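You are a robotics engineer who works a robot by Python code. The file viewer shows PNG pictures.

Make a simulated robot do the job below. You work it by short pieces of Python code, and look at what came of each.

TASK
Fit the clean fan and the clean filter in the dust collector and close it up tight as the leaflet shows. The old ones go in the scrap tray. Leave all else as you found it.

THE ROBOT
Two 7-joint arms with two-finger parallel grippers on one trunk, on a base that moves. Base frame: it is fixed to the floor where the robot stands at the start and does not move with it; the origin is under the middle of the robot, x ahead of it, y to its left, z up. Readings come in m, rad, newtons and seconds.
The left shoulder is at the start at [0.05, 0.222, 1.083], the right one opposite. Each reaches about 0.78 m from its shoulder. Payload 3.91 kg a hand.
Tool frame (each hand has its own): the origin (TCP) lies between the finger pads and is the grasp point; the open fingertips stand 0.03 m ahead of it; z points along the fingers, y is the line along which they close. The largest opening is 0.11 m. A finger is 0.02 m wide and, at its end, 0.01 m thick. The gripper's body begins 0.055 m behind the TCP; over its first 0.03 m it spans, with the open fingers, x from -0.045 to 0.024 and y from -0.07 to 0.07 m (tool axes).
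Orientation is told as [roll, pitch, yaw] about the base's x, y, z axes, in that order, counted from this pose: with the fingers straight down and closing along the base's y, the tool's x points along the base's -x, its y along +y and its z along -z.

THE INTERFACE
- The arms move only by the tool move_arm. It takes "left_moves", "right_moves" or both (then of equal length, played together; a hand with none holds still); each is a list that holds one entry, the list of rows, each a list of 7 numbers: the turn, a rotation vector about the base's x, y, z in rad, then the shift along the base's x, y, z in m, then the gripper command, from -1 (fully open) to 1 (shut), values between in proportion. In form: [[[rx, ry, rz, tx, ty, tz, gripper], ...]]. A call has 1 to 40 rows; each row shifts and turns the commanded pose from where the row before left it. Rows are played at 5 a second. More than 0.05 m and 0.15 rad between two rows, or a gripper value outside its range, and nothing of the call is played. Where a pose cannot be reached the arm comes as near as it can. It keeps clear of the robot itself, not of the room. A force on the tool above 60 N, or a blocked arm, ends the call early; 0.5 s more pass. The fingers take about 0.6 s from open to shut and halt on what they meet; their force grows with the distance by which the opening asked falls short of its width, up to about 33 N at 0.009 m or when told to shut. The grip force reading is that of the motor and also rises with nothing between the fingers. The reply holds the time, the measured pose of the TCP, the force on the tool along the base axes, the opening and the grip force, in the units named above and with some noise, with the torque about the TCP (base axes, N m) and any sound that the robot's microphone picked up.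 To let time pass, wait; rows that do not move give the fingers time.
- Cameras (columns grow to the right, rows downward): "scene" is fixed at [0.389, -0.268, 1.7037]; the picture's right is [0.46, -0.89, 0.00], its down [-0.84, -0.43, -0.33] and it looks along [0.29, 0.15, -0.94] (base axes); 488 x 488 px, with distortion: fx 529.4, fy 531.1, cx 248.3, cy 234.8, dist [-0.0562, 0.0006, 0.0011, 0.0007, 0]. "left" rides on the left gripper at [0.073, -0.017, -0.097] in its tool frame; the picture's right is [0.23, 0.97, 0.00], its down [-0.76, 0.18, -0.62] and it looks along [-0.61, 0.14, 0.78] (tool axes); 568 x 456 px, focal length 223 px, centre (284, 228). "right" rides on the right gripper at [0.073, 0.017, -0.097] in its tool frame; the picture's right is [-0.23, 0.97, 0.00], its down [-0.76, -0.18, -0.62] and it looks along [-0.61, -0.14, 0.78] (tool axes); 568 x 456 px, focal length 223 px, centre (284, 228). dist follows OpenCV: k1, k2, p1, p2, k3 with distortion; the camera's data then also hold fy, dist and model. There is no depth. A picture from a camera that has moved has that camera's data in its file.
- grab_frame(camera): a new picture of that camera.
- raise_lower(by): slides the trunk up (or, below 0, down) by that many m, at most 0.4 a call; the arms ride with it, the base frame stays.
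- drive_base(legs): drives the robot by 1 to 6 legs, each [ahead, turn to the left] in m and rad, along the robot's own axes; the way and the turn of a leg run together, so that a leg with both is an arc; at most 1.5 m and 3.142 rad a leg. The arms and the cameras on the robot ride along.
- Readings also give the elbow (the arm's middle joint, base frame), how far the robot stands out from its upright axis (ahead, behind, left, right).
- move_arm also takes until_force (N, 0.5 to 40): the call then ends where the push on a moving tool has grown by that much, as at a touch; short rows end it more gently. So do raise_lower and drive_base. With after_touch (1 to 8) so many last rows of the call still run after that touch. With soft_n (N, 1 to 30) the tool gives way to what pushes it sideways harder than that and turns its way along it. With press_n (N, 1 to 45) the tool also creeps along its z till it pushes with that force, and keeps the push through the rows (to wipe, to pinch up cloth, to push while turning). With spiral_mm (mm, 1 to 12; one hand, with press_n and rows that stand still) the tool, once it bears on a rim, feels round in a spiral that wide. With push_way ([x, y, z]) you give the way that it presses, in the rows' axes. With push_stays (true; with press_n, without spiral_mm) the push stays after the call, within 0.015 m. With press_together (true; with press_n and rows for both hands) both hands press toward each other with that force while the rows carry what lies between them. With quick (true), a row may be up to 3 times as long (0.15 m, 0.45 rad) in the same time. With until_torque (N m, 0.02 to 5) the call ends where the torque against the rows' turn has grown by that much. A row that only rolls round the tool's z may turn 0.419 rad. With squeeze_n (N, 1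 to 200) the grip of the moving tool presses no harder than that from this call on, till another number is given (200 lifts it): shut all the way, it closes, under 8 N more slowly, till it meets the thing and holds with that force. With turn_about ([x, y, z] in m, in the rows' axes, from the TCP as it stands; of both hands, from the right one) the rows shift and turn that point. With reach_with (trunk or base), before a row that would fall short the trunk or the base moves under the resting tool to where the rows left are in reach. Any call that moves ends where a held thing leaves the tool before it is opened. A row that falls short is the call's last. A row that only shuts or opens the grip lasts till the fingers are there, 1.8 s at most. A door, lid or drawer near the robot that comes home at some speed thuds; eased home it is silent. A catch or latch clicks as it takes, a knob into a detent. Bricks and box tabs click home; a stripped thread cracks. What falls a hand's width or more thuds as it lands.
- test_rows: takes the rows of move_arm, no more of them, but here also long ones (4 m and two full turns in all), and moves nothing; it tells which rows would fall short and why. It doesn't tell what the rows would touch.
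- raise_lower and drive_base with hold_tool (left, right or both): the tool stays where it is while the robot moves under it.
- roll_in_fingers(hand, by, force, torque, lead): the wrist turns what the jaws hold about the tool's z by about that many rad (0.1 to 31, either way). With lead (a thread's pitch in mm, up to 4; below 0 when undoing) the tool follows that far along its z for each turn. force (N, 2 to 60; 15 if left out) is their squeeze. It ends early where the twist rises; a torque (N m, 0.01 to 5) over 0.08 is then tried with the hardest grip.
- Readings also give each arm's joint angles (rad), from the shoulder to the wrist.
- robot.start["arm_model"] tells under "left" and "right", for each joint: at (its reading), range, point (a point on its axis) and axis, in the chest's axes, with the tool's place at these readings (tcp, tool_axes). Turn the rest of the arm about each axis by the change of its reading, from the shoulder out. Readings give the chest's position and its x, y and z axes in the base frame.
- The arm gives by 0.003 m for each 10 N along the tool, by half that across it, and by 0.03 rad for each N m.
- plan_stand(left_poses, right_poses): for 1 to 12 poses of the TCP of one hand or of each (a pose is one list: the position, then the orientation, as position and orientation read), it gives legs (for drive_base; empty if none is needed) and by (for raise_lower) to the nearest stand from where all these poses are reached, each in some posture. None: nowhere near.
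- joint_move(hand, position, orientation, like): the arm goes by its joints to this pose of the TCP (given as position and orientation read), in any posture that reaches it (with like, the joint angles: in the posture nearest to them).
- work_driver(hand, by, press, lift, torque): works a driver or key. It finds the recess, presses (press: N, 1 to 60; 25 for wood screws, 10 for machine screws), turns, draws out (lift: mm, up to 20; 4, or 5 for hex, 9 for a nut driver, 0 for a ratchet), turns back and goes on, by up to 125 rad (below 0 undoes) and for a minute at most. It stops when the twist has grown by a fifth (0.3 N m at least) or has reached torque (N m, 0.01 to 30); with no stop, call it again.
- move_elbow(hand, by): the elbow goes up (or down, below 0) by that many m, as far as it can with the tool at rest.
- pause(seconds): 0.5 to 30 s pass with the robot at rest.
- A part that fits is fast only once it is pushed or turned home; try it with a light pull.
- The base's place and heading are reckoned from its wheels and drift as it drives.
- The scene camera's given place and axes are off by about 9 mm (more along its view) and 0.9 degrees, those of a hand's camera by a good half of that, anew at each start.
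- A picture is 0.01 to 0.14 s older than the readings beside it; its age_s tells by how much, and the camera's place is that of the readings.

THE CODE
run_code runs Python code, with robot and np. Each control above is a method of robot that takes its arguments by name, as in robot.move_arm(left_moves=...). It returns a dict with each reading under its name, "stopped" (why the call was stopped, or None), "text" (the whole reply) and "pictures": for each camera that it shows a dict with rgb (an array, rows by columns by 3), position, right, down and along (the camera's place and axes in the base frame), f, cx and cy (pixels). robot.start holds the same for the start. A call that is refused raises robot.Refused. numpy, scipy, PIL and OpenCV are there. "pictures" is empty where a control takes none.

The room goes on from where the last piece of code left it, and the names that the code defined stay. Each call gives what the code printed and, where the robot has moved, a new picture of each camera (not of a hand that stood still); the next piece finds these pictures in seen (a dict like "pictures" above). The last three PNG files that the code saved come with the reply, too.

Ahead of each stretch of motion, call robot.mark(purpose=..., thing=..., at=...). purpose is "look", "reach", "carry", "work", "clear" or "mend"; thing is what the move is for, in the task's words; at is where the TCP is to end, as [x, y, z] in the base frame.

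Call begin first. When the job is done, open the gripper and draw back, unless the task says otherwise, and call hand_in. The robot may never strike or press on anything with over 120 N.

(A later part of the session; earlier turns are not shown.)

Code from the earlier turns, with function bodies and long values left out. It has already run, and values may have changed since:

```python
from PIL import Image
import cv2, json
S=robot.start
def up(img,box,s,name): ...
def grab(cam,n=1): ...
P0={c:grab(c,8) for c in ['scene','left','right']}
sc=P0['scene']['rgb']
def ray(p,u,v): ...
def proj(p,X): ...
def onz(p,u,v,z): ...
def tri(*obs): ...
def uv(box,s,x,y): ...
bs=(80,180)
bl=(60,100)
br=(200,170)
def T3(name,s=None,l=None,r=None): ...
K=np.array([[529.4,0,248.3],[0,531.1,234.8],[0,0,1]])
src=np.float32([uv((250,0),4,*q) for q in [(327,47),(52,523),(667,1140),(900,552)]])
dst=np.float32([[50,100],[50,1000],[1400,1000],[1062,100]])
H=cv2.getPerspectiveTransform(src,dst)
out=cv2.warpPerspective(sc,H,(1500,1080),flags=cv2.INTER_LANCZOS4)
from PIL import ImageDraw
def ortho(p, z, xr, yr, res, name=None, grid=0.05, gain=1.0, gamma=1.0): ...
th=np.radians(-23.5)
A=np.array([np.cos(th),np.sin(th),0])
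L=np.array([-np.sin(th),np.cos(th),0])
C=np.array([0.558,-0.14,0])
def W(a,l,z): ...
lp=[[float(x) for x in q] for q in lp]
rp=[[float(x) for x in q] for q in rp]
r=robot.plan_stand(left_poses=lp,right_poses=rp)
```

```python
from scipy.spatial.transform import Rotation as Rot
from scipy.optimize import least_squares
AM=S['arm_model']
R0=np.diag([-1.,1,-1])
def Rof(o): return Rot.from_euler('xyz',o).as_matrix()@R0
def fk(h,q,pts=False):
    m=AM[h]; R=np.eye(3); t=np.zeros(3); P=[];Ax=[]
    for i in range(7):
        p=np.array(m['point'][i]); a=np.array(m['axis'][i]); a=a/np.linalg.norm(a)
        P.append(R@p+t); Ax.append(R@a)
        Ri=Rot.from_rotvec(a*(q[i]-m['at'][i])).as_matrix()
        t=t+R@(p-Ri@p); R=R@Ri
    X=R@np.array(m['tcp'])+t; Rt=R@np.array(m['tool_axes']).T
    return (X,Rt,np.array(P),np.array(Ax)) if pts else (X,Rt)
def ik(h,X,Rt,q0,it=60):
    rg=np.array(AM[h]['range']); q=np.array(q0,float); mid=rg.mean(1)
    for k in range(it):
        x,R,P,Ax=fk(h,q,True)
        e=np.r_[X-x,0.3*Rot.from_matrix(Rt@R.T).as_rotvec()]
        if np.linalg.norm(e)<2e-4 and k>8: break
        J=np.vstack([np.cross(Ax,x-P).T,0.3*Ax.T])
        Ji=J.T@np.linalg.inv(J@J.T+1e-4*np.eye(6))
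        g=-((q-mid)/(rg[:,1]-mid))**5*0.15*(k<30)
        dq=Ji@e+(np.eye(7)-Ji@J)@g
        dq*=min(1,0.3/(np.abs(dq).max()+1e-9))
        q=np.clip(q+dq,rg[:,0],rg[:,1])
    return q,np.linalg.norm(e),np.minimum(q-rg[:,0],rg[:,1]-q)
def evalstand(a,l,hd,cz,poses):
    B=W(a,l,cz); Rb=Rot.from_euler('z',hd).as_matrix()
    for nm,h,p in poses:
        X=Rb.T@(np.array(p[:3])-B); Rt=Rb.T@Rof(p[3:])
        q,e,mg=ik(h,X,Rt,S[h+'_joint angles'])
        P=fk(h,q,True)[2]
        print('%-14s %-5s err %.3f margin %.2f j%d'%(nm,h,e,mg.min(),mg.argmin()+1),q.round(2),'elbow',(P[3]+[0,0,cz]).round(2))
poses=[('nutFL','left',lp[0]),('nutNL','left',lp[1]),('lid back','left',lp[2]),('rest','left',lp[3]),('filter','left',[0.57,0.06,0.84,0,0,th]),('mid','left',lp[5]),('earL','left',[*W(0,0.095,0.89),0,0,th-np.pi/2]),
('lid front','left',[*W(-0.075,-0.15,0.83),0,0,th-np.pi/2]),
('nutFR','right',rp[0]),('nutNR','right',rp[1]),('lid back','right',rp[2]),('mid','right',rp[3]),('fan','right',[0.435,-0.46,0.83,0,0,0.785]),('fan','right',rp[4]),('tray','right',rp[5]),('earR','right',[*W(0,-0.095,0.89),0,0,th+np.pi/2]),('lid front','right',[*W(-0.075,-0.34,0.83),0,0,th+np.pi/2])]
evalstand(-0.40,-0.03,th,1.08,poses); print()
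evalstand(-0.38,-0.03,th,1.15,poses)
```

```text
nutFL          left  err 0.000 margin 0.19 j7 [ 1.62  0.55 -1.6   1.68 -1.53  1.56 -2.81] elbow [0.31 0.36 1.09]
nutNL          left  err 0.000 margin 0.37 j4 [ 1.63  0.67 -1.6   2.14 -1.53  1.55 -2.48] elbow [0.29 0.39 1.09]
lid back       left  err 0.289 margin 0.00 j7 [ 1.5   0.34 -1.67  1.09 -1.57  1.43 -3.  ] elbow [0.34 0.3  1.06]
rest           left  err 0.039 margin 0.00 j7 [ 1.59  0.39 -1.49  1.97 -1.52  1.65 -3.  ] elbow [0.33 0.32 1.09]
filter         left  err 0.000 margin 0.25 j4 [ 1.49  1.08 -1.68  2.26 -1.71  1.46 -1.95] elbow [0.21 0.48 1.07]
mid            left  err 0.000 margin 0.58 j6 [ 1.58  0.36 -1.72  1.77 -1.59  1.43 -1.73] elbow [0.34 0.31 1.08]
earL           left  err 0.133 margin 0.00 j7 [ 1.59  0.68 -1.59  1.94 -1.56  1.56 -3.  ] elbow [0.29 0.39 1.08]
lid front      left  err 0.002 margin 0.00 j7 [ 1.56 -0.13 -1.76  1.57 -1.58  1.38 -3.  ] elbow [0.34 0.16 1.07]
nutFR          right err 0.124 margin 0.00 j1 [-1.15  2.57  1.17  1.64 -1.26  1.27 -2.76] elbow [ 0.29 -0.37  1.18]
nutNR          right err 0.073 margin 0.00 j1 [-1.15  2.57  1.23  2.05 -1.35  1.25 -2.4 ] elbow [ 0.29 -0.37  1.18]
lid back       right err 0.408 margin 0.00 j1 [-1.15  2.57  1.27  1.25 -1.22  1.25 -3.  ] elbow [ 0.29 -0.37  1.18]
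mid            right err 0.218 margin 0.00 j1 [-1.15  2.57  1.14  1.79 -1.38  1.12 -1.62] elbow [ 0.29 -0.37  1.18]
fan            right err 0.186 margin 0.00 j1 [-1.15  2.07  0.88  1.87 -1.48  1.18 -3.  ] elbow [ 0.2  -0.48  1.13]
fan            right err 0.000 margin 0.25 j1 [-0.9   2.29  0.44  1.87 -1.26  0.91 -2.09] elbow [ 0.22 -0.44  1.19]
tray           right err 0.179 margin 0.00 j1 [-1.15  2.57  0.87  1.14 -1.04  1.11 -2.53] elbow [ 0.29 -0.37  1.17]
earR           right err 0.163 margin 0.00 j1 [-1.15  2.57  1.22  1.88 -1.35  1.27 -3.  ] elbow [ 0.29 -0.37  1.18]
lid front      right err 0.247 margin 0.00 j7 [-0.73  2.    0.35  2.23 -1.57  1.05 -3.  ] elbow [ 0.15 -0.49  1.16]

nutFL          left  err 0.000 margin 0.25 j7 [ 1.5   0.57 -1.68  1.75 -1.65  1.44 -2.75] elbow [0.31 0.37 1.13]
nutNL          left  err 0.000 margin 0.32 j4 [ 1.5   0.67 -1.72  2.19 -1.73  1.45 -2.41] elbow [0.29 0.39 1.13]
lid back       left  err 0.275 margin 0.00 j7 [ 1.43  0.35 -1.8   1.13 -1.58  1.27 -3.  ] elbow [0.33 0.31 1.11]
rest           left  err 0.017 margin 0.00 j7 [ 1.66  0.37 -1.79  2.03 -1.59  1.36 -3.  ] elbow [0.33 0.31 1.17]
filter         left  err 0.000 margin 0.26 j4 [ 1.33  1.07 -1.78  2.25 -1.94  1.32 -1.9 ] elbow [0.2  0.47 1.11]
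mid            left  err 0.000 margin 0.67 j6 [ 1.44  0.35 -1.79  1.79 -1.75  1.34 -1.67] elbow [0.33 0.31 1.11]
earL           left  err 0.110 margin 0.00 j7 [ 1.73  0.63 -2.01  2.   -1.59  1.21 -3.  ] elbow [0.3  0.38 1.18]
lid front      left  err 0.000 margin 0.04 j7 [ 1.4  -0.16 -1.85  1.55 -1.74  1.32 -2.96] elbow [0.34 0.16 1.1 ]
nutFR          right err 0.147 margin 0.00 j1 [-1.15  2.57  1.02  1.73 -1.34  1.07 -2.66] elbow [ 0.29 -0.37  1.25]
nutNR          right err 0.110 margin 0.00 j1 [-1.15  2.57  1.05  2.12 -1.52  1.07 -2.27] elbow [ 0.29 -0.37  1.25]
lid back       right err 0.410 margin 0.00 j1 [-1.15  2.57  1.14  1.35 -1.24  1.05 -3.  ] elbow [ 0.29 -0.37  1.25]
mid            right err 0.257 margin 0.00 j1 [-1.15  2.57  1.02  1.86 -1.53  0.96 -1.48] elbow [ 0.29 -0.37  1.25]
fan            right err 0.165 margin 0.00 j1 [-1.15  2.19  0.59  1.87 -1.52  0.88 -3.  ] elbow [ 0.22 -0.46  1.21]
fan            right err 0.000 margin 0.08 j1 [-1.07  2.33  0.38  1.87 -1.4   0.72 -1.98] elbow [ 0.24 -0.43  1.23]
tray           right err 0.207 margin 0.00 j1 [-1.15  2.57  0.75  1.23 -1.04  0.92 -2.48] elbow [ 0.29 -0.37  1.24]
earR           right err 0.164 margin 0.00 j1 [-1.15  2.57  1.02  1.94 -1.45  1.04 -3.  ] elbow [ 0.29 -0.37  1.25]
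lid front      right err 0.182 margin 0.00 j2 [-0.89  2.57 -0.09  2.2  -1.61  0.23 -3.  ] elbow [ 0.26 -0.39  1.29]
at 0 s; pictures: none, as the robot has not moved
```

```python
up(P0['right']['rgb'],(200,0,500,200),4,'a.png')
ortho(P0['right'],0.0,(0.0,1.0),(-0.7,0.7),0.0012,'b.png',0.1,gamma=0.7)
ortho(P0['left'],0.0,(0.0,1.0),(-0.7,0.7),0.0012,'c.png',0.1,gamma=0.7)
q0=np.array(S['right_joint angles'])
for seed in ([1.6,0.5,-1.6,1.8,-1.5,1.5,-1.8],[1.6,0.5,-1.6,1.8,1.5,-1.5,1.3],[1.0,0.9,-1.0,1.8,-1.2,1.5,-1.8]):
    q,e,mg=ik('right',np.array([0.33,-0.15,-0.05]),Rof([0,0,0]),seed)
    path=np.array([fk('right',q0+(q-q0)*t)[0] for t in np.linspace(0,1,11)])
    print(q.round(2),e); print(path.round(2).T)
```

```text
[ 1.98  0.81 -1.51  2.12 -1.14  1.72 -1.79] 2.7716148737672e-05
[[ 0.28  0.29  0.29  0.29  0.29  0.3   0.31  0.32  0.32  0.33  0.33]
 [-0.19 -0.24 -0.28 -0.3  -0.3  -0.28 -0.26 -0.22 -0.19 -0.16 -0.15]
 [-0.    0.01  0.01  0.   -0.01 -0.03 -0.04 -0.04 -0.05 -0.05 -0.05]]
[ 1.95  0.8  -1.48  2.12  1.99 -1.74  1.36] 3.20325418055444e-05
[[ 0.28  0.29  0.32  0.35  0.39  0.44  0.48  0.49  0.46  0.4   0.33]
 [-0.19 -0.16 -0.15 -0.19 -0.25 -0.29 -0.28 -0.23 -0.17 -0.13 -0.15]
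 [-0.    0.04  0.11  0.18  0.22  0.21  0.15  0.09  0.02 -0.03 -0.05]]
[ 1.78  0.78 -1.28  2.12 -1.2   1.86 -1.73] 0.00010949112266969952
[[ 0.28  0.29  0.29  0.29  0.29  0.3   0.31  0.32  0.32  0.33  0.33]
 [-0.19 -0.24 -0.28 -0.3  -0.3  -0.29 -0.27 -0.24 -0.2  -0.17 -0.15]
 [-0.    0.01  0.01 -0.   -0.02 -0.03 -0.04 -0.05 -0.05 -0.05 -0.05]]
at 0 s; pictures: a.png, b.png, c.png
```

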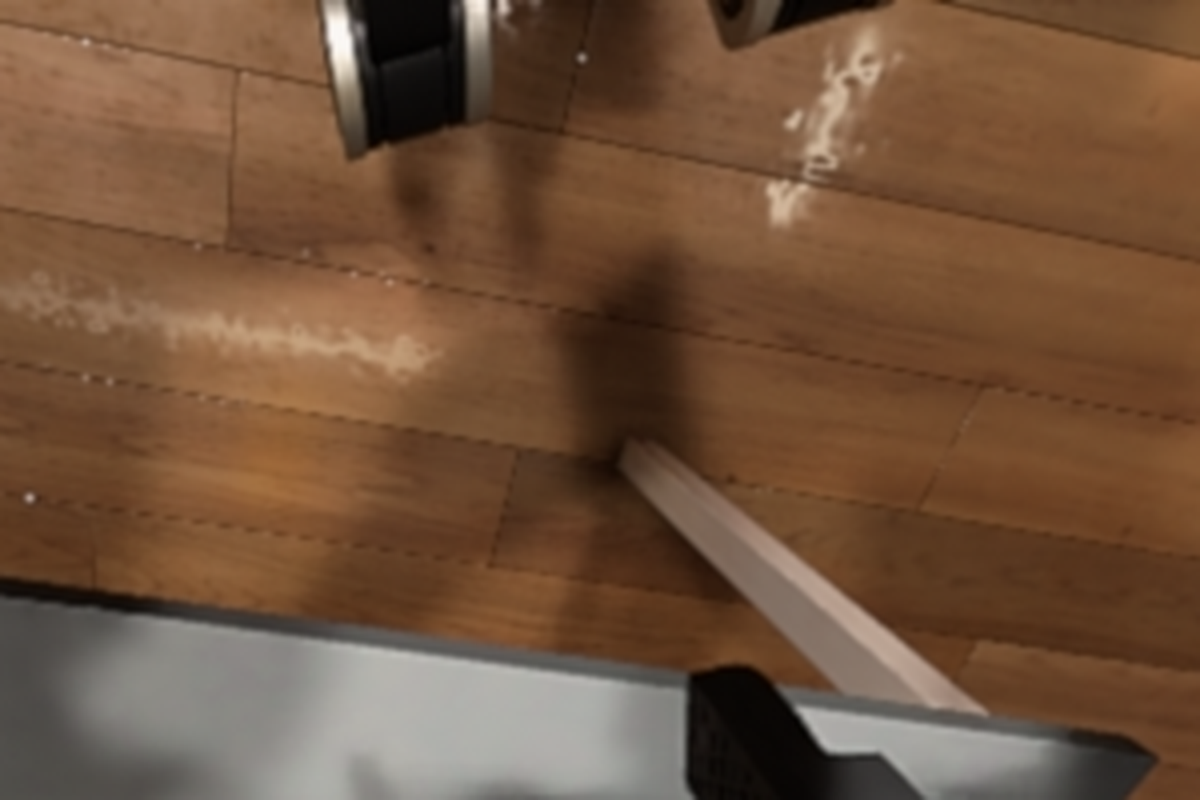

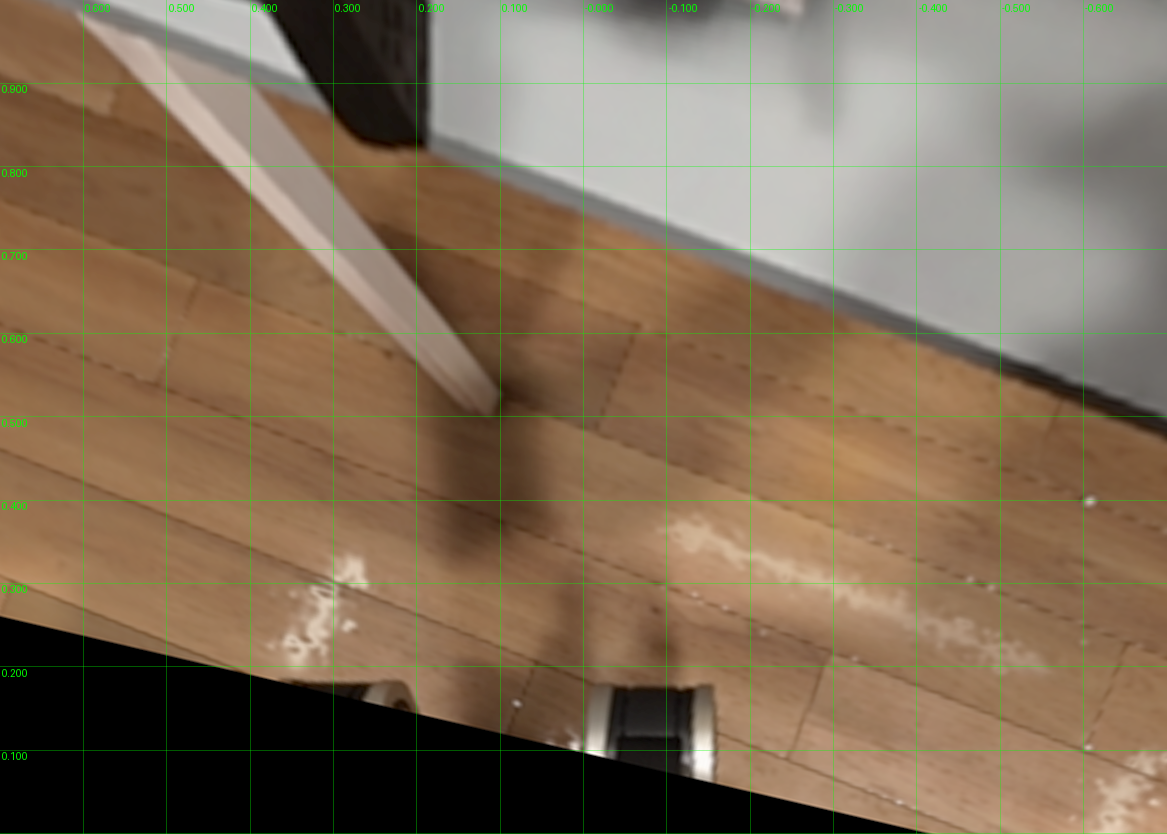

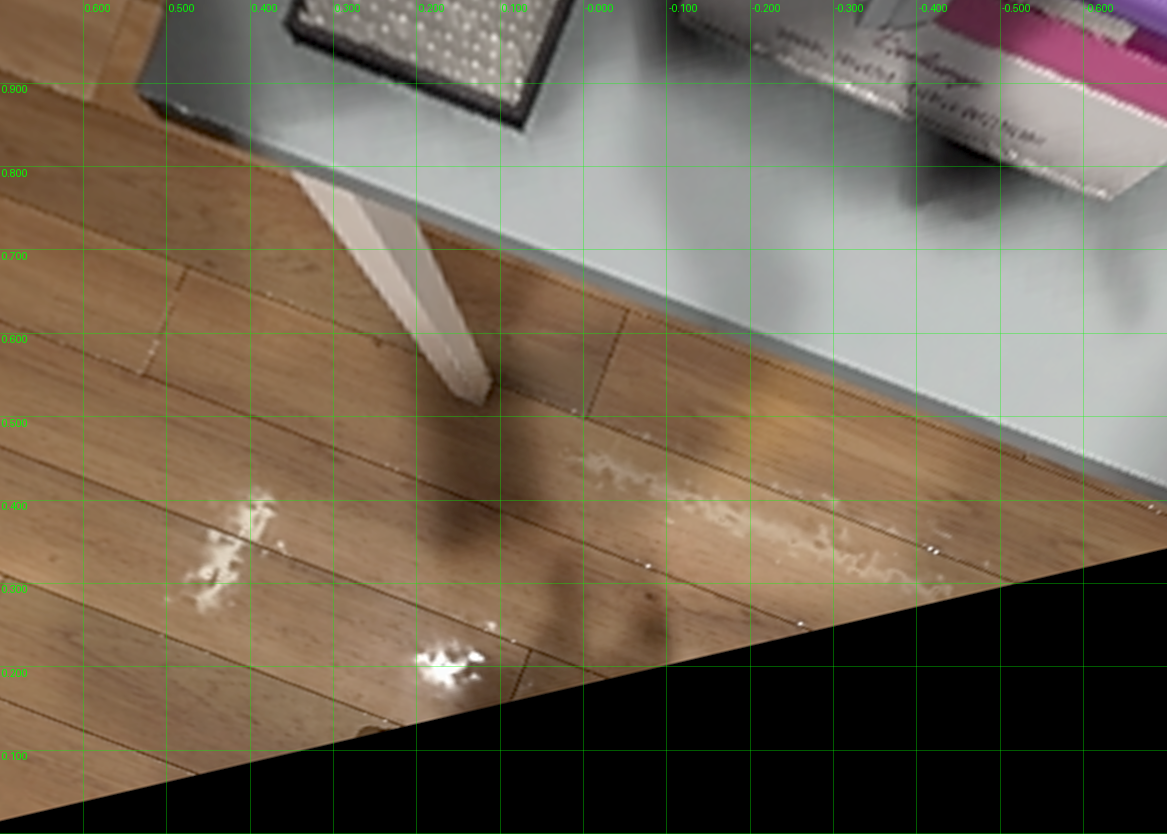

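```python
ST={}
def show(r,keys=None):
    ST.update({k:v for k,v in r.items() if k not in('pictures','text')})
    print(r['text'])
robot.mark(purpose='reach',thing='dust collector',at=[0.56,-0.18,1.074])
r=robot.drive_base(legs=[[0.19,-0.41]]); show(r)
```

```text
time: 1.9
left_position: [0.5602, -0.1917, 1.074]
left_orientation: [-0.001, 0.002, -0.434]
left_contact_force: [0.6, -1.0, -0.2]
left_ft_torque: [-0.02, 0.01, -0.02]
left_width: 0.1098
left_gripper_force: 0.1
left_joint angles: [1.911, 0.281, -1.398, 1.557, -1.237, 1.833, -1.792]
left_elbow: [0.5995, 0.0842, 1.1855]
right_position: [0.3609, -0.3318, 1.0822]
right_orientation: [0.001, 0.001, -0.436]
right_contact_force: [-0.5, -0.2, -0.1]
right_ft_torque: [0.02, 0.01, 0.01]
right_width: 0.1102
right_gripper_force: 0.0
right_joint angles: [-0.213, 2.354, 0.787, 2.203, -0.7, 1.436, -2.164]
right_elbow: [0.1064, -0.4692, 1.2946]
trunk travel left (down, up): [-0.325, 0.157]
robot x, y, heading: [0.1852, -0.0398, -0.432]
stands out: [0.448, 0.293, 0.347, 0.494]
chest position: [0.1858, -0.0404, 1.0823]
chest axes: [[0.9073, -0.4204, -0.0003], [0.4204, 0.9073, 0.0001], [0.0002, -0.0002, 1.0]]
at 2 s; pictures: scene, right, left
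```

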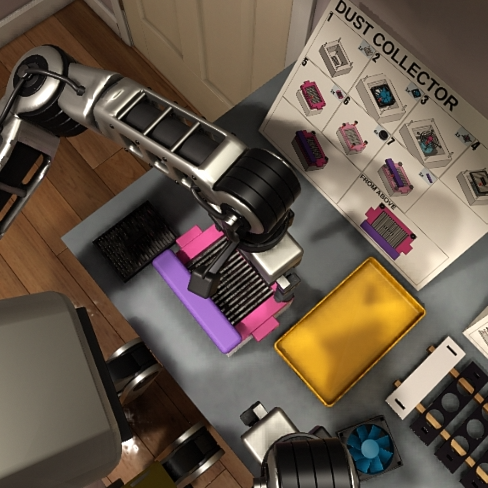

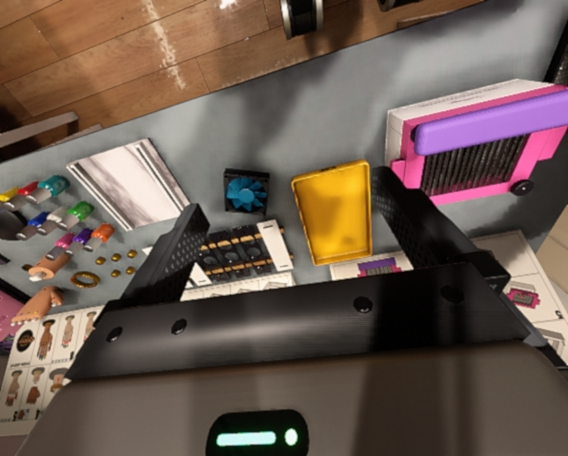

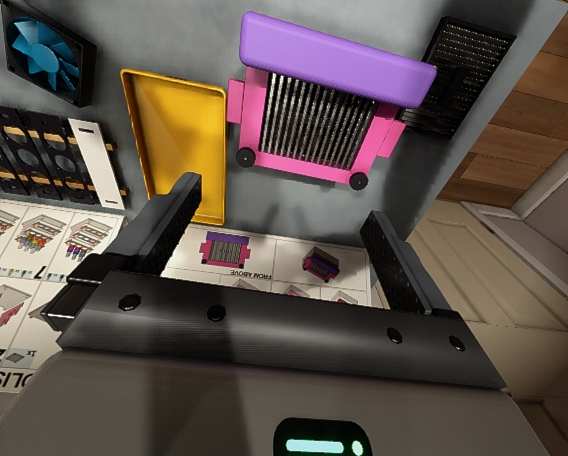

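```python
DB={}
def snap(cam,n=4,name=None):
    ims=[];ps=[];pos=[];Rs=[];ws=[]
    for i in range(n):
        r=robot.grab_frame(camera=cam); p=r['pictures'][cam]; ims.append(p['rgb'].astype(np.float32)); ps.append(p)
        if cam!='scene' and cam+'_position' in r:
            pos.append(r[cam+'_position']); Rs.append(Rof(r[cam+'_orientation'])); ws.append(r[cam+'_width'])
    p=dict(ps[-1]); p['rgb']=np.clip(np.mean(ims,0),0,255).round().astype(np.uint8); p['cam']=cam
    for k in ['position','right','down','along']: p[k]=np.mean([q[k] for q in ps],0)
    if pos: p['tcp']=np.mean(pos,0); p['Rt']=Rot.from_matrix(Rs).mean().as_matrix(); p['w']=np.mean(ws)
    if name: DB[name]=p
    return p
r=robot.grab_frame(camera='left'); print(r.keys())
L1=snap('left',6,'L1'); R1=snap('right',6,'R1'); S1=snap('scene',6,'S1')
for h,p in (('left',L1),('right',R1)):
    if 'tcp' in p:
        print(p['Rt'].T@(p['position']-p['tcp']), p['Rt'].T@np.array([p['right'],p['down'],p['along']]).T)
def view(p,box,s,name,pts=(),gamma=1.0,lines=()):
    x0,y0,x1,y1=box
    img=(255*(p['rgb']/255.)**gamma).astype(np.uint8)
    im=Image.fromarray(img[y0:y1,x0:x1]).resize((int((x1-x0)*s),int((y1-y0)*s)),Image.BICUBIC); d=ImageDraw.Draw(im,'RGBA')
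    f=lambda q:((q[0]-x0+0.5)*s-0.5,(q[1]-y0+0.5)*s-0.5)
    for X in pts:
        x,y=f(proj(p,X)); d.line([(x-6,y),(x+6,y)],fill=(0,255,0,255)); d.line([(x,y-6),(x,y+6)],fill=(0,255,0,255))
    for ln in lines:
        d.line([f(q) for q in proj(p,np.array(ln))],fill=(0,255,0,200))
    if name: im.save(name)
    return im
def fingerlines(p,w=None):
    w=p['w'] if w is None else w; out=[]
    for s in (-1,1):
        y=s*w/2
        out.append([p['tcp']+p['Rt']@np.array(v) for v in [(0.01,y,-0.03),(0.01,y,0.03),(-0.01,y,0.03),(-0.01,y,-0.03)]])
        out.append([p['tcp']+p['Rt']@np.array(v) for v in [(0.01,y,0.03),(0.01,y+s*0.01,0.03),(0.01,y+s*0.01,0.0)]])
    return out
view(L1,(100,150,460,330),4,'a.png',lines=fingerlines(L1),gamma=0.6)
view(R1,(100,150,460,330),4,'b.png',lines=fingerlines(R1),gamma=0.6)
view(R1,(370,60,568,220),7,'c.png')
```

```text
dict_keys(['stopped', 'text', 'taken', 'pictures'])
Traceback (most recent call last):
  File "code9", line 37, in <module>
    view(L1,(100,150,460,330),4,'a.png',lines=fingerlines(L1),gamma=0.6)
                                              ~~~~~~~~~~~^^^^
  File "code9", line 31, in fingerlines
    w=p['w'] if w is None else w; out=[]
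      ~^^^^^
KeyError: 'w'
at 2 s; pictures: none, as the robot has not moved
```

```python
for h in ('left','right'):
    for i in range(3):
        r=robot.grab_frame(camera=h); p=r['pictures'][h]; print(h,p['position'],p['right'],p['along'])
print(r['text'],r['taken'])
for h in ('left','right'):
    for p,st in ((P0[h],S),(DB[h[0].upper()+'1'],ST)):
        Rt=Rof(st[h+'_orientation']); print(h,(Rt.T@(p['position']-st[h+'_position'])).round(4),(Rt.T@np.array([p['right'],p['down'],p['along']]).T).T.round(4).tolist())
```

```text
left [ 0.4862 -0.177   1.1718] [ 2.053e-01  9.787e-01 -4.000e-04] [ 0.6095 -0.1281 -0.7823]
left [ 0.4862 -0.177   1.1718] [ 2.053e-01  9.787e-01 -4.000e-04] [ 0.6095 -0.1281 -0.7823]
left [ 0.4862 -0.177   1.1718] [ 2.053e-01  9.787e-01 -4.000e-04] [ 0.6095 -0.1281 -0.7823]
right [ 0.3008 -0.2876  1.1791] [0.6164 0.7874 0.001 ] [ 0.4916 -0.3839 -0.7817]
right [ 0.3008 -0.2876  1.1791] [0.6164 0.7874 0.001 ] [ 0.4916 -0.3839 -0.7817]
right [ 0.3008 -0.2876  1.1791] [0.6164 0.7874 0.001 ] [ 0.4916 -0.3839 -0.7817]
taken 
left [ 0.0726 -0.0181 -0.0978] [[0.2272, 0.9738, -0.0018], [-0.7625, 0.1768, -0.6224], [-0.6057, 0.1429, 0.7827]]
left [ 0.0735 -0.0179 -0.0976] [[0.2253, 0.9743, -0.0001], [-0.761, 0.176, -0.6245], [-0.6084, 0.1409, 0.7809]]
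right [ 0.0723  0.0171 -0.0969] [[-0.2291, 0.9734, -0.0013], [-0.7603, -0.1798, -0.6242], [-0.6078, -0.142, 0.7812]]
right [ 0.0732  0.0148 -0.0968] [[-0.2262, 0.9741, -0.0003], [-0.7607, -0.1767, -0.6246], [-0.6085, -0.1412, 0.781]]
at 2 s; pictures: none, as the robot has not moved
```

```python
def mount(h):
    s=1 if h=='left' else -1
    sa,ca=0.2272,np.sqrt(1-0.2272**2); sp=0.6238; cp=np.sqrt(1-sp*sp)
    rt=np.array([s*sa,ca,0]); al=np.array([-sp*ca,s*sp*sa,cp]); dn=np.cross(al,rt)
    return np.array([0.07304,-s*0.01704,-0.0972]),np.array([rt,dn,al]).T
MN={h:mount(h) for h in ('left','right')}
def orth(M):
    u,s,v=np.linalg.svd(M); return u@v
def addtcp(p,h):
    Rc=orth(np.array([p['right'],p['down'],p['along']]).T); t,Rm=MN[h]
    p['Rt']=Rc@Rm.T; p['tcp']=np.array(p['position'])-p['Rt']@t; p['cam']=h; return p
for h in ('left','right'): addtcp(P0[h],h); P0[h]['w']=0.11; DB[h[0].upper()+'0']=P0[h]
P0['scene']['cam']='scene'; DB['S0']=P0['scene']
addtcp(L1,'left'); addtcp(R1,'right'); L1['w']=R1['w']=0.11
print(P0['left']['tcp'],P0['right']['tcp'],L1['tcp'],R1['tcp'])
view(L1,(100,150,460,330),4,'a.png',lines=fingerlines(L1),gamma=0.6)
view(R1,(100,150,460,330),4,'b.png',lines=fingerlines(R1),gamma=0.6)
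view(R1,(370,60,568,220),7,'c.png')
```

```text
[0.40302329 0.01888016 1.07473706] [ 0.28160651 -0.19300129  1.08273331] [ 0.5594774  -0.19240693  1.07450616] [ 0.35990526 -0.33374887  1.08188944]
at 2 s; pictures: a.png, b.png, c.png
```

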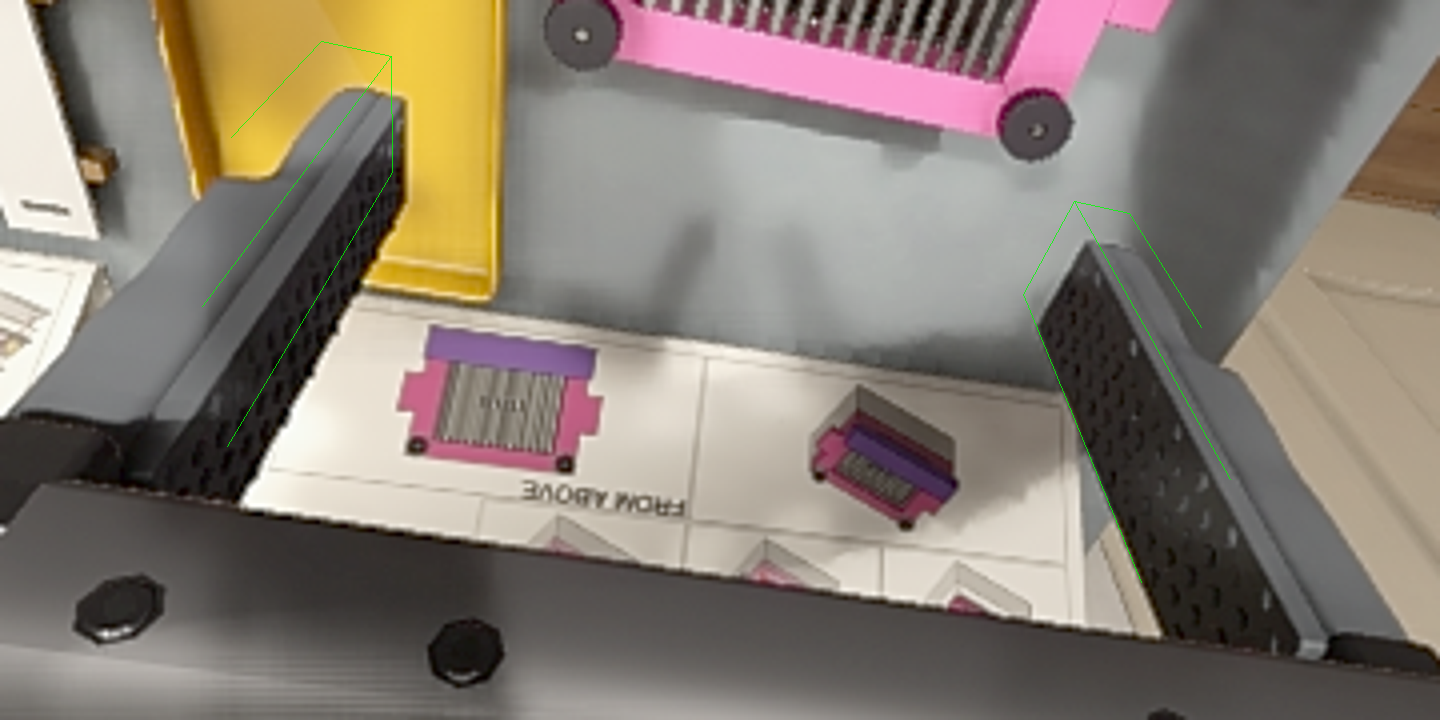

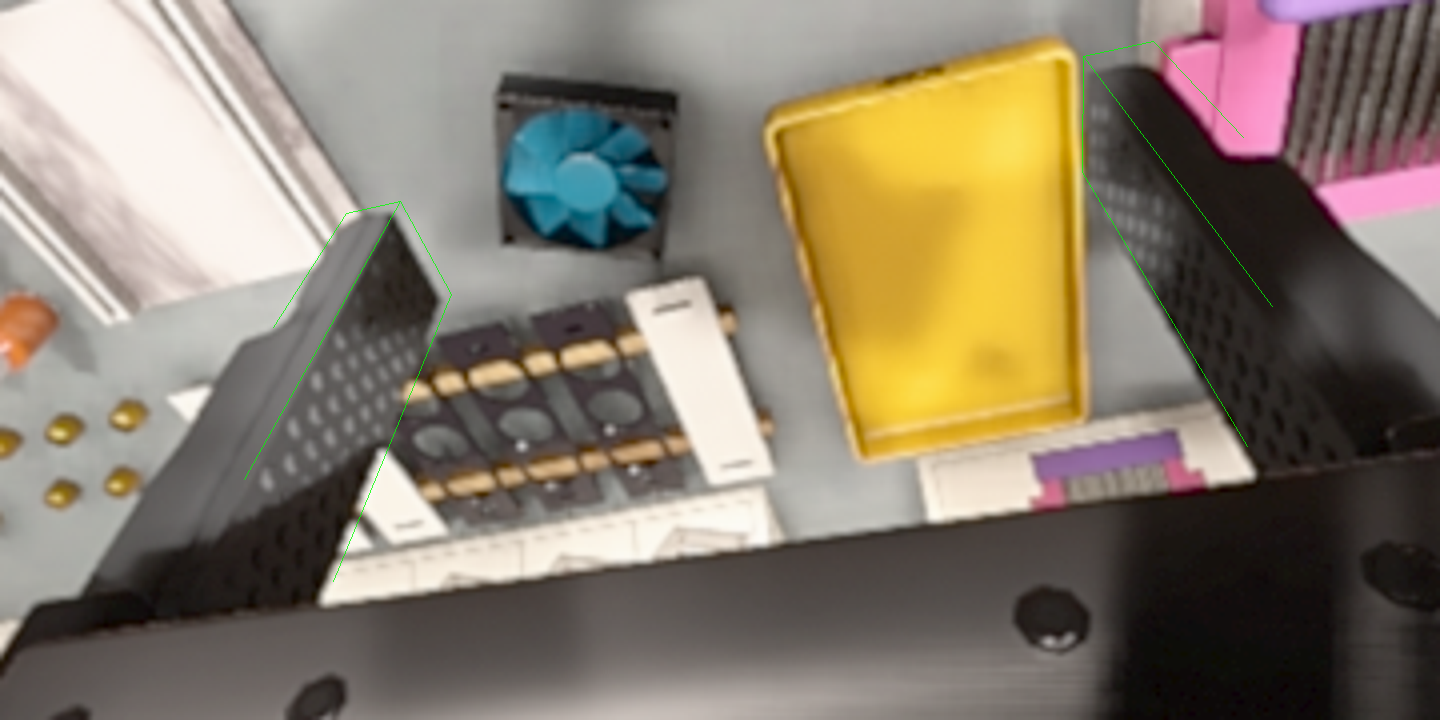

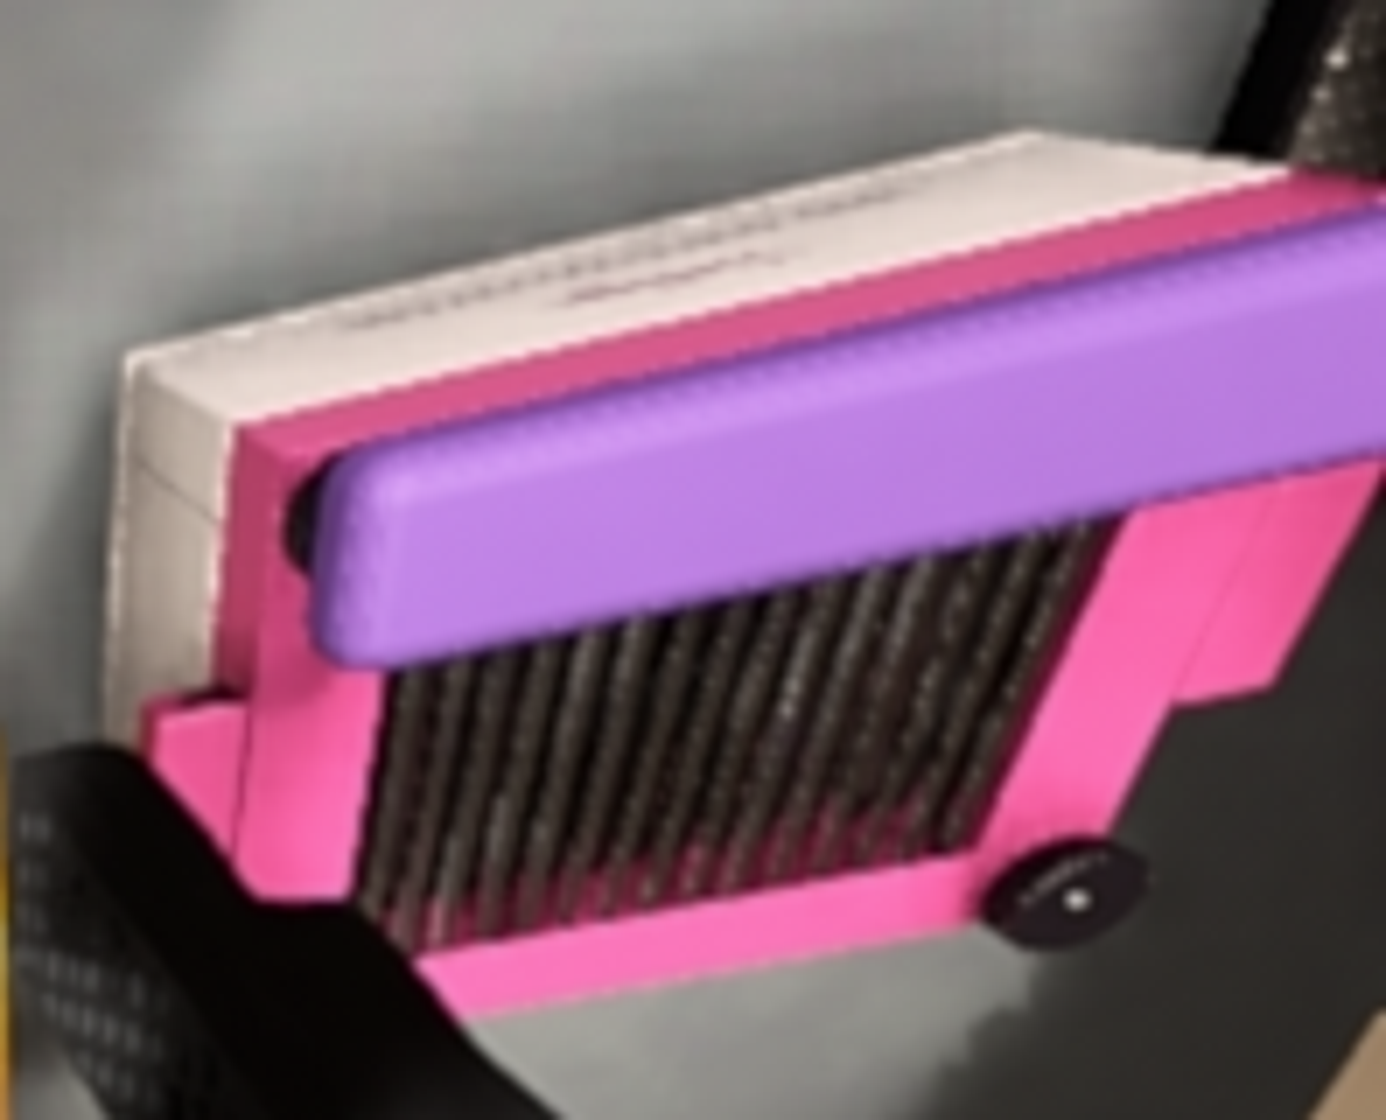

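```python
def gridview(p,box,s,name,gamma=1.0,step=10,pts=(),lines=()):
    im=view(p,box,s,None,gamma=gamma,pts=pts,lines=lines); d=ImageDraw.Draw(im,'RGBA'); x0,y0,x1,y1=box
    for x in range(int(np.ceil(x0/step)*step),x1,step):
        c=(x-x0+0.5)*s-0.5; d.line([(c,0),(c,8)],fill=(255,255,0,255)); d.text((c+2,8),str(x),fill=(255,255,0,255))
    for y in range(int(np.ceil(y0/step)*step),y1,step):
        c=(y-y0+0.5)*s-0.5; d.line([(0,c),(8,c)],fill=(255,255,0,255)); d.text((10,c-4),str(y),fill=(255,255,0,255))
    if name: im.save(name)
    return im
def montage(ims,name,cols=2):
    w=max(i.width for i in ims); h=max(i.height for i in ims); rows=(len(ims)+cols-1)//cols
    M=Image.new('RGB',(w*cols,h*rows))
    for k,i in enumerate(ims): M.paste(i,((k%cols)*w,(k//cols)*h))
    M.save(name)
montage([gridview(L1,(170,160,220,220),10,None,0.6),gridview(L1,(345,195,395,255),10,None,0.6),gridview(R1,(172,190,222,250),10,None,0.6),gridview(P0['right'],(355,155,405,215),10,None,0.6)],'a.png')
# screw heads on the gripper body
def blob(p,u,v,r=16):
    g=p['rgb'].astype(float).mean(2)[v-r:v+r,u-r:u+r]; return g
montage([gridview(L1,(105,280,235,335),7,None,0.6),gridview(L1,(365,315,495,370),7,None,0.6),gridview(R1,(85,305,215,360),7,None,0.6),gridview(R1,(340,275,470,330),7,None,0.5)],'b.png')
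```

```text
at 2 s; pictures: a.png, b.png
```

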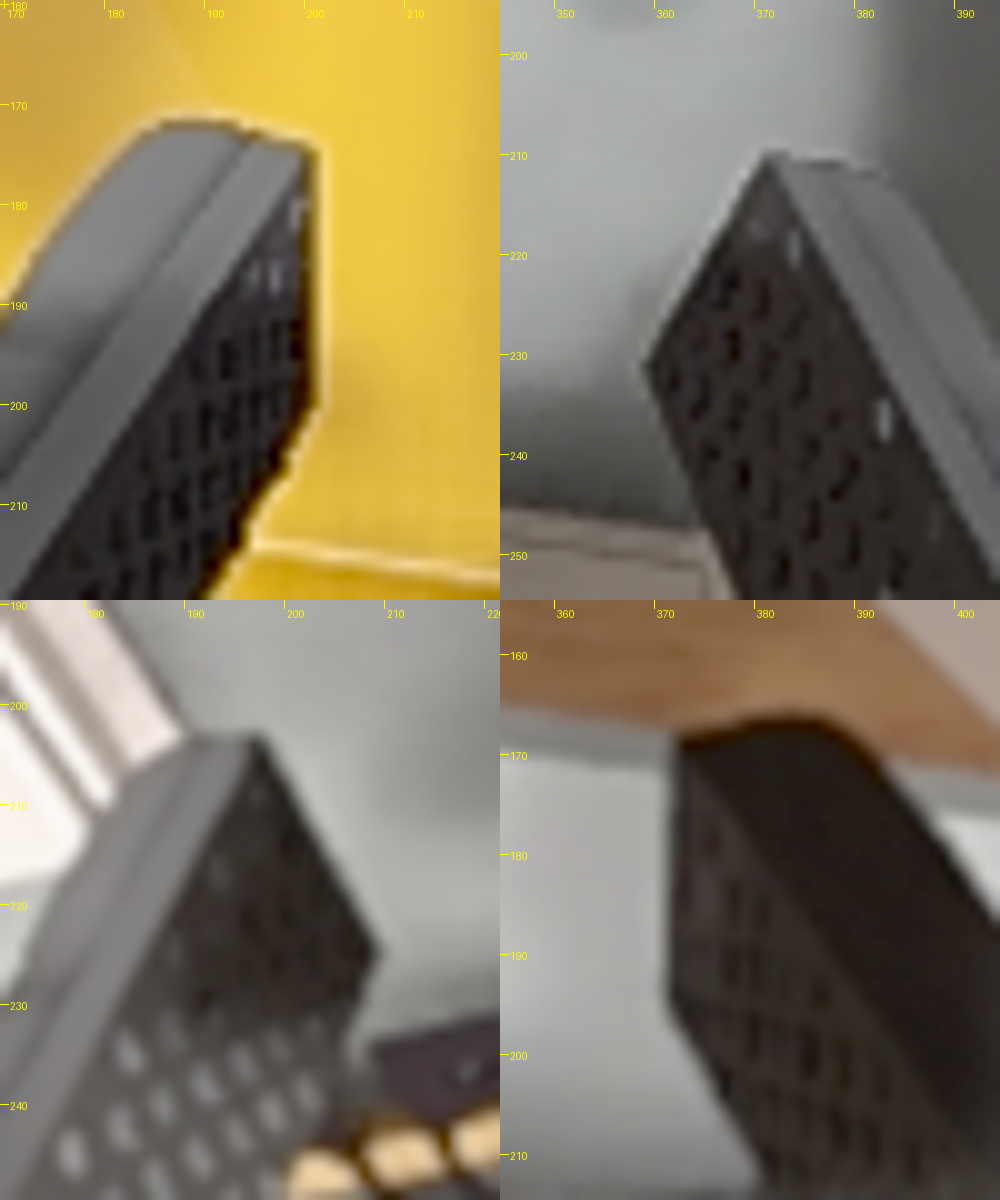

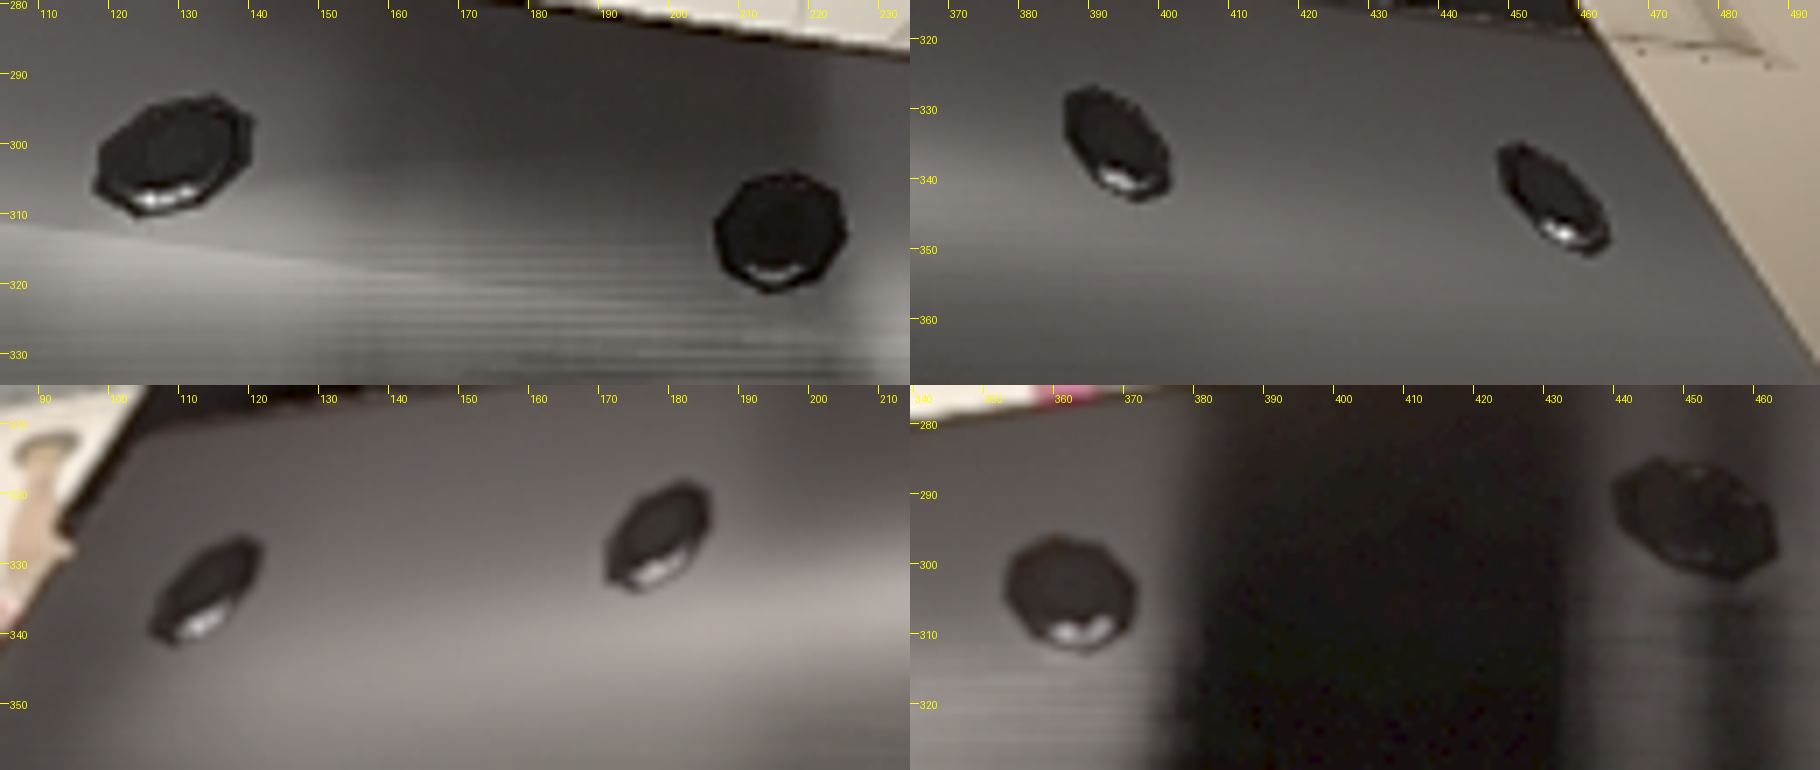

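```python
import itertools
FO={'left':{'tip':[(1,-1,201.3,174.3),(-1,-1,201.5,200.3),(1,1,371.6,209.4),(-1,1,358.6,231.2)],'scr':[(129.3,301.8),(215.8,312.6),(394.0,335.0),(456.4,343.0)]},
    'right':{'tip':[(1,-1,197.3,202.6),(-1,-1,209.8,224.8),(1,1,371.8,168.2),(-1,1,371.0,194.8)],'scr':[(114.0,333.8),(178.4,326.0),(362.4,304.5),(451.7,293.6)]}}
PRE={'L0','R0'}
# params: left 0:6, right 6:12, scene 12:18, odo 18:21, hx 21, screws 22:26, ztip 26
PAR=np.zeros(27); PAR[21]=0.009; PAR[22:26]=[0.024,0.05,0.025,-0.055]; PAR[26]=0.03
def cal(p,par=None,pre=False):
    par=PAR if par is None else par
    q=dict(p); h=p['cam']
    if h=='scene':
        d=par[12:18]; R=Rot.from_rotvec(d[3:]).as_matrix()@orth(np.array([p['right'],p['down'],p['along']]).T); t=np.array([0.389,-0.268,1.7037])+d[:3]
    else:
        d=par[0:6] if h=='left' else par[6:12]; tm,Rm=MN[h]
        R=p['Rt']@Rot.from_rotvec(d[3:]).as_matrix()@Rm; t=p['tcp']+p['Rt']@(tm+d[:3])
        if pre or p.get('pre'):
            Ro=Rot.from_euler('z',par[20]).as_matrix(); R=Ro@R; t=Ro@t+[par[18],par[19],0]
    q['position']=t; q['right'],q['down'],q['along']=R.T; return q
DB['L0']['pre']=DB['R0']['pre']=True
def normpts(p,U):
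    U=np.asarray(U,float).reshape(-1,2)
    if 'dist' in p:
        K=np.array([[p['f'],0,p['cx']],[0,p['fy'],p['cy']],[0,0,1]]); n=cv2.undistortPoints(U[:,None],K,np.array(p['dist']))[:,0]
    else: n=(U-[p['cx'],p['cy']])/p['f']
    return np.c_[n,np.ones(len(n))]
def gmask(p):
    m=np.full(p['rgb'].shape[:2],255,np.uint8)
    if p['cam']=='scene': return m
    if p['cam']=='left': body=[(0,456),(35,300),(70,245),(110,262),(470,305),(568,400),(568,456)]
    else: body=[(0,456),(60,340),(95,295),(460,255),(505,245),(568,320),(568,456)]
    cv2.fillPoly(m,[np.int32(body)],0)
    q=cal(p); w=p.get('w',0.11)
    for s in (-1,1):
        V=[p['tcp']+p['Rt']@np.array([x,s*(w/2+y),z]) for x in (-0.014,0.014) for y,z in ((-0.003,0.034),(0.012,0.034),(0.026,-0.01),(0.03,-0.05),(-0.003,-0.05))]
        cv2.fillConvexPoly(m,cv2.convexHull(np.int32(proj(cal(dict(p,pre=False)),np.array(V)))),0)
    return m
sift=cv2.SIFT_create(contrastThreshold=0.02)
def feats(p):
    if 'kp' not in p:
        g=cv2.resize(cv2.cvtColor(p['rgb'],cv2.COLOR_RGB2GRAY),None,fx=2,fy=2,interpolation=cv2.INTER_CUBIC)
        g=(255*(g/255.)**0.7).astype(np.uint8)
        k,d=sift.detectAndCompute(g,cv2.resize(gmask(p),None,fx=2,fy=2,interpolation=cv2.INTER_NEAREST))
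        p['kp']=(np.array([a.pt for a in k])-0.25+0.5)/2-0.5; d=np.sqrt(d/d.sum(1,keepdims=True)); p['ds']=d.astype(np.float32)
    return p['kp'],p['ds']
def epi(pa,pb,na,nb):
    Ra=np.array([pa['right'],pa['down'],pa['along']]).T; Rb=np.array([pb['right'],pb['down'],pb['along']]).T
    t=pb['position']-pa['position']; da=na@Ra.T; db=nb@Rb.T
    ca=np.cross(t,db); cb=np.cross(da,t); e=(da*ca).sum(1)
    ga=(ca@Ra)[:,:2]/pa['f']; gb=(cb@Rb)[:,:2]/pb['f']
    return e/np.sqrt((ga**2).sum(1)+(gb**2).sum(1)+1e-18)
MATCH={}
def match(a,b,gate=8,ratio=0.75):
    ka,da=feats(DB[a]); kb,db=feats(DB[b])
    m=cv2.BFMatcher().knnMatch(da,db,k=2); m=[x for x,y in m if x.distance<ratio*y.distance]
    if not m: return 0
    ua=ka[[x.queryIdx for x in m]]; ub=kb[[x.trainIdx for x in m]]
    na,nb=normpts(DB[a],ua),normpts(DB[b],ub)
    ok=np.abs(epi(cal(DB[a]),cal(DB[b]),na,nb))<gate
    if ok.sum()>=4: MATCH[a,b]=(na[ok],nb[ok])
    return int(ok.sum())
MAN={}  # name -> {pic:(u,v)}
def resid(par,detail=False):
    out=[]; info={}
    for h in ('left','right'):
        q=cal({'cam':h,'Rt':np.eye(3),'tcp':np.zeros(3),'f':222.9,'cx':284.,'cy':228.},par)
        X=[(sx*par[21],sy*0.055,par[26]) for sx,sy,u,v in FO[h]['tip']]+[(par[22],y,par[25]) for y in (-par[23],-par[24],par[24],par[23])]
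        U=[t[2:] for t in FO[h]['tip']]+FO[h]['scr']
        e=(proj(q,np.array(X))-np.array(U)).ravel(); out.append(e/0.3); info[h]=e.round(1)
    CC={k:cal(DB[k],par) for k in set([x for ab in MATCH for x in ab]+[k for o in MAN.values() for k in o])}
    for (a,b),(na,nb) in MATCH.items():
        e=epi(CC[a],CC[b],na,nb); info[a,b]=(len(e),round(float(np.median(np.abs(e))),2))
        e=np.sign(e)*np.sqrt(np.log1p((e/0.5)**2)); out.append(e*min(1,np.sqrt(40/len(e))))
    for nm,o in MAN.items():
        X,_=tri(*[(CC[k],*u) for k,u in o.items()]); e=np.concatenate([proj(CC[k],X)-u for k,u in o.items()]); out.append(e/0.4); info[nm]=(X.round(4),e.round(1))
    out+= [par[0:3]/0.004,par[3:6]/0.007,par[6:9]/0.004,par[9:12]/0.007,par[12:15]/0.008,par[15:18]/0.012,par[18:20]/0.005,par[20:21]/0.015,(par[26:27]-0.03)/0.0005]
    return info if detail else np.concatenate(out)
def solve(pr=True):
    global PAR
    s=least_squares(resid,PAR,x_scale=0.001); PAR=s.x
    sd=np.sqrt(np.diag(np.linalg.inv(s.jac.T@s.jac)))
    if pr:
        for nm,sl in (('left',slice(0,6)),('right',slice(6,12)),('scene',slice(12,18)),('odo',slice(18,21)),('geo',slice(21,27))): print(nm,(PAR[sl]*1000).round(1),'+-',(sd[sl]*1000).round(1))
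solve()
for a,b in itertools.combinations(['L0','R0','L1','R1','S0'],2): print(a,b,match(a,b,10))
solve()
for k,v in resid(PAR,True).items(): print(k,v)
```

```text
left [ 2.9 -3.   3.6  3.   4.8 -2. ] +- [0.6 0.3 0.6 1.3 4.7 1.8]
right [  0.8  -0.3   3.6   0.8  -6.6 -11.4] +- [0.6 0.3 0.6 1.2 4.7 1.7]
scene [ 0.  0. -0. -0.  0.  0.] +- [ 8.  8.  8. 12. 12. 12.]
odo [ 0.  0. -0.] +- [ 5.  5. 15.]
geo [  9.4  21.4  45.6  25.  -62.5  29.9] +- [0.1 0.6 0.4 0.2 0.6 0.5]
L0 R0 14
L0 L1 10
L0 R1 4
L0 S0 23
R0 L1 2
R0 R1 26
R0 S0 7
L1 R1 10
L1 S0 51
R1 S0 3
left [ 3.8 -2.9  4.1  3.3 -2.4 -1.6] +- [0.3 0.2 0.5 0.8 2.3 1.1]
right [  1.8  -0.4   4.2   0.6 -14.5 -11.3] +- [0.3 0.1 0.5 0.8 2.4 1. ]
scene [ -5.6   2.2  -0.7 -19.   -0.4 -16.7] +- [2.4 1.3 3.6 1.4 2.8 1.8]
odo [  0.2   3.1 -23.1] +- [1.2 2.2 1.9]
geo [  9.4  22.2  45.5  25.  -62.4  29.9] +- [0.1 0.4 0.2 0.1 0.5 0.5]
left [-0.1 -0.2 -0.4  0.2  0.   0.4  0.7 -0.1 -0.  -0.   0.1  0.1 -0.   0.
 -0.1 -0.2]
right [ 0.5 -0.1  0.2 -0.3 -0.2 -0.3 -0.2  0.3 -0.1  0.2 -0.   0.2 -0.  -0.2
  0.  -0. ]
('L0', 'R0') (14, 0.2)
('L0', 'L1') (10, 0.33)
('L0', 'R1') (4, 7.98)
('L0', 'S0') (23, 0.11)
('R0', 'R1') (26, 0.28)
('R0', 'S0') (7, 0.17)
('L1', 'R1') (10, 1.85)
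('L1', 'S0') (51, 0.14)
at 2 s; pictures: none, as the robot has not moved
```

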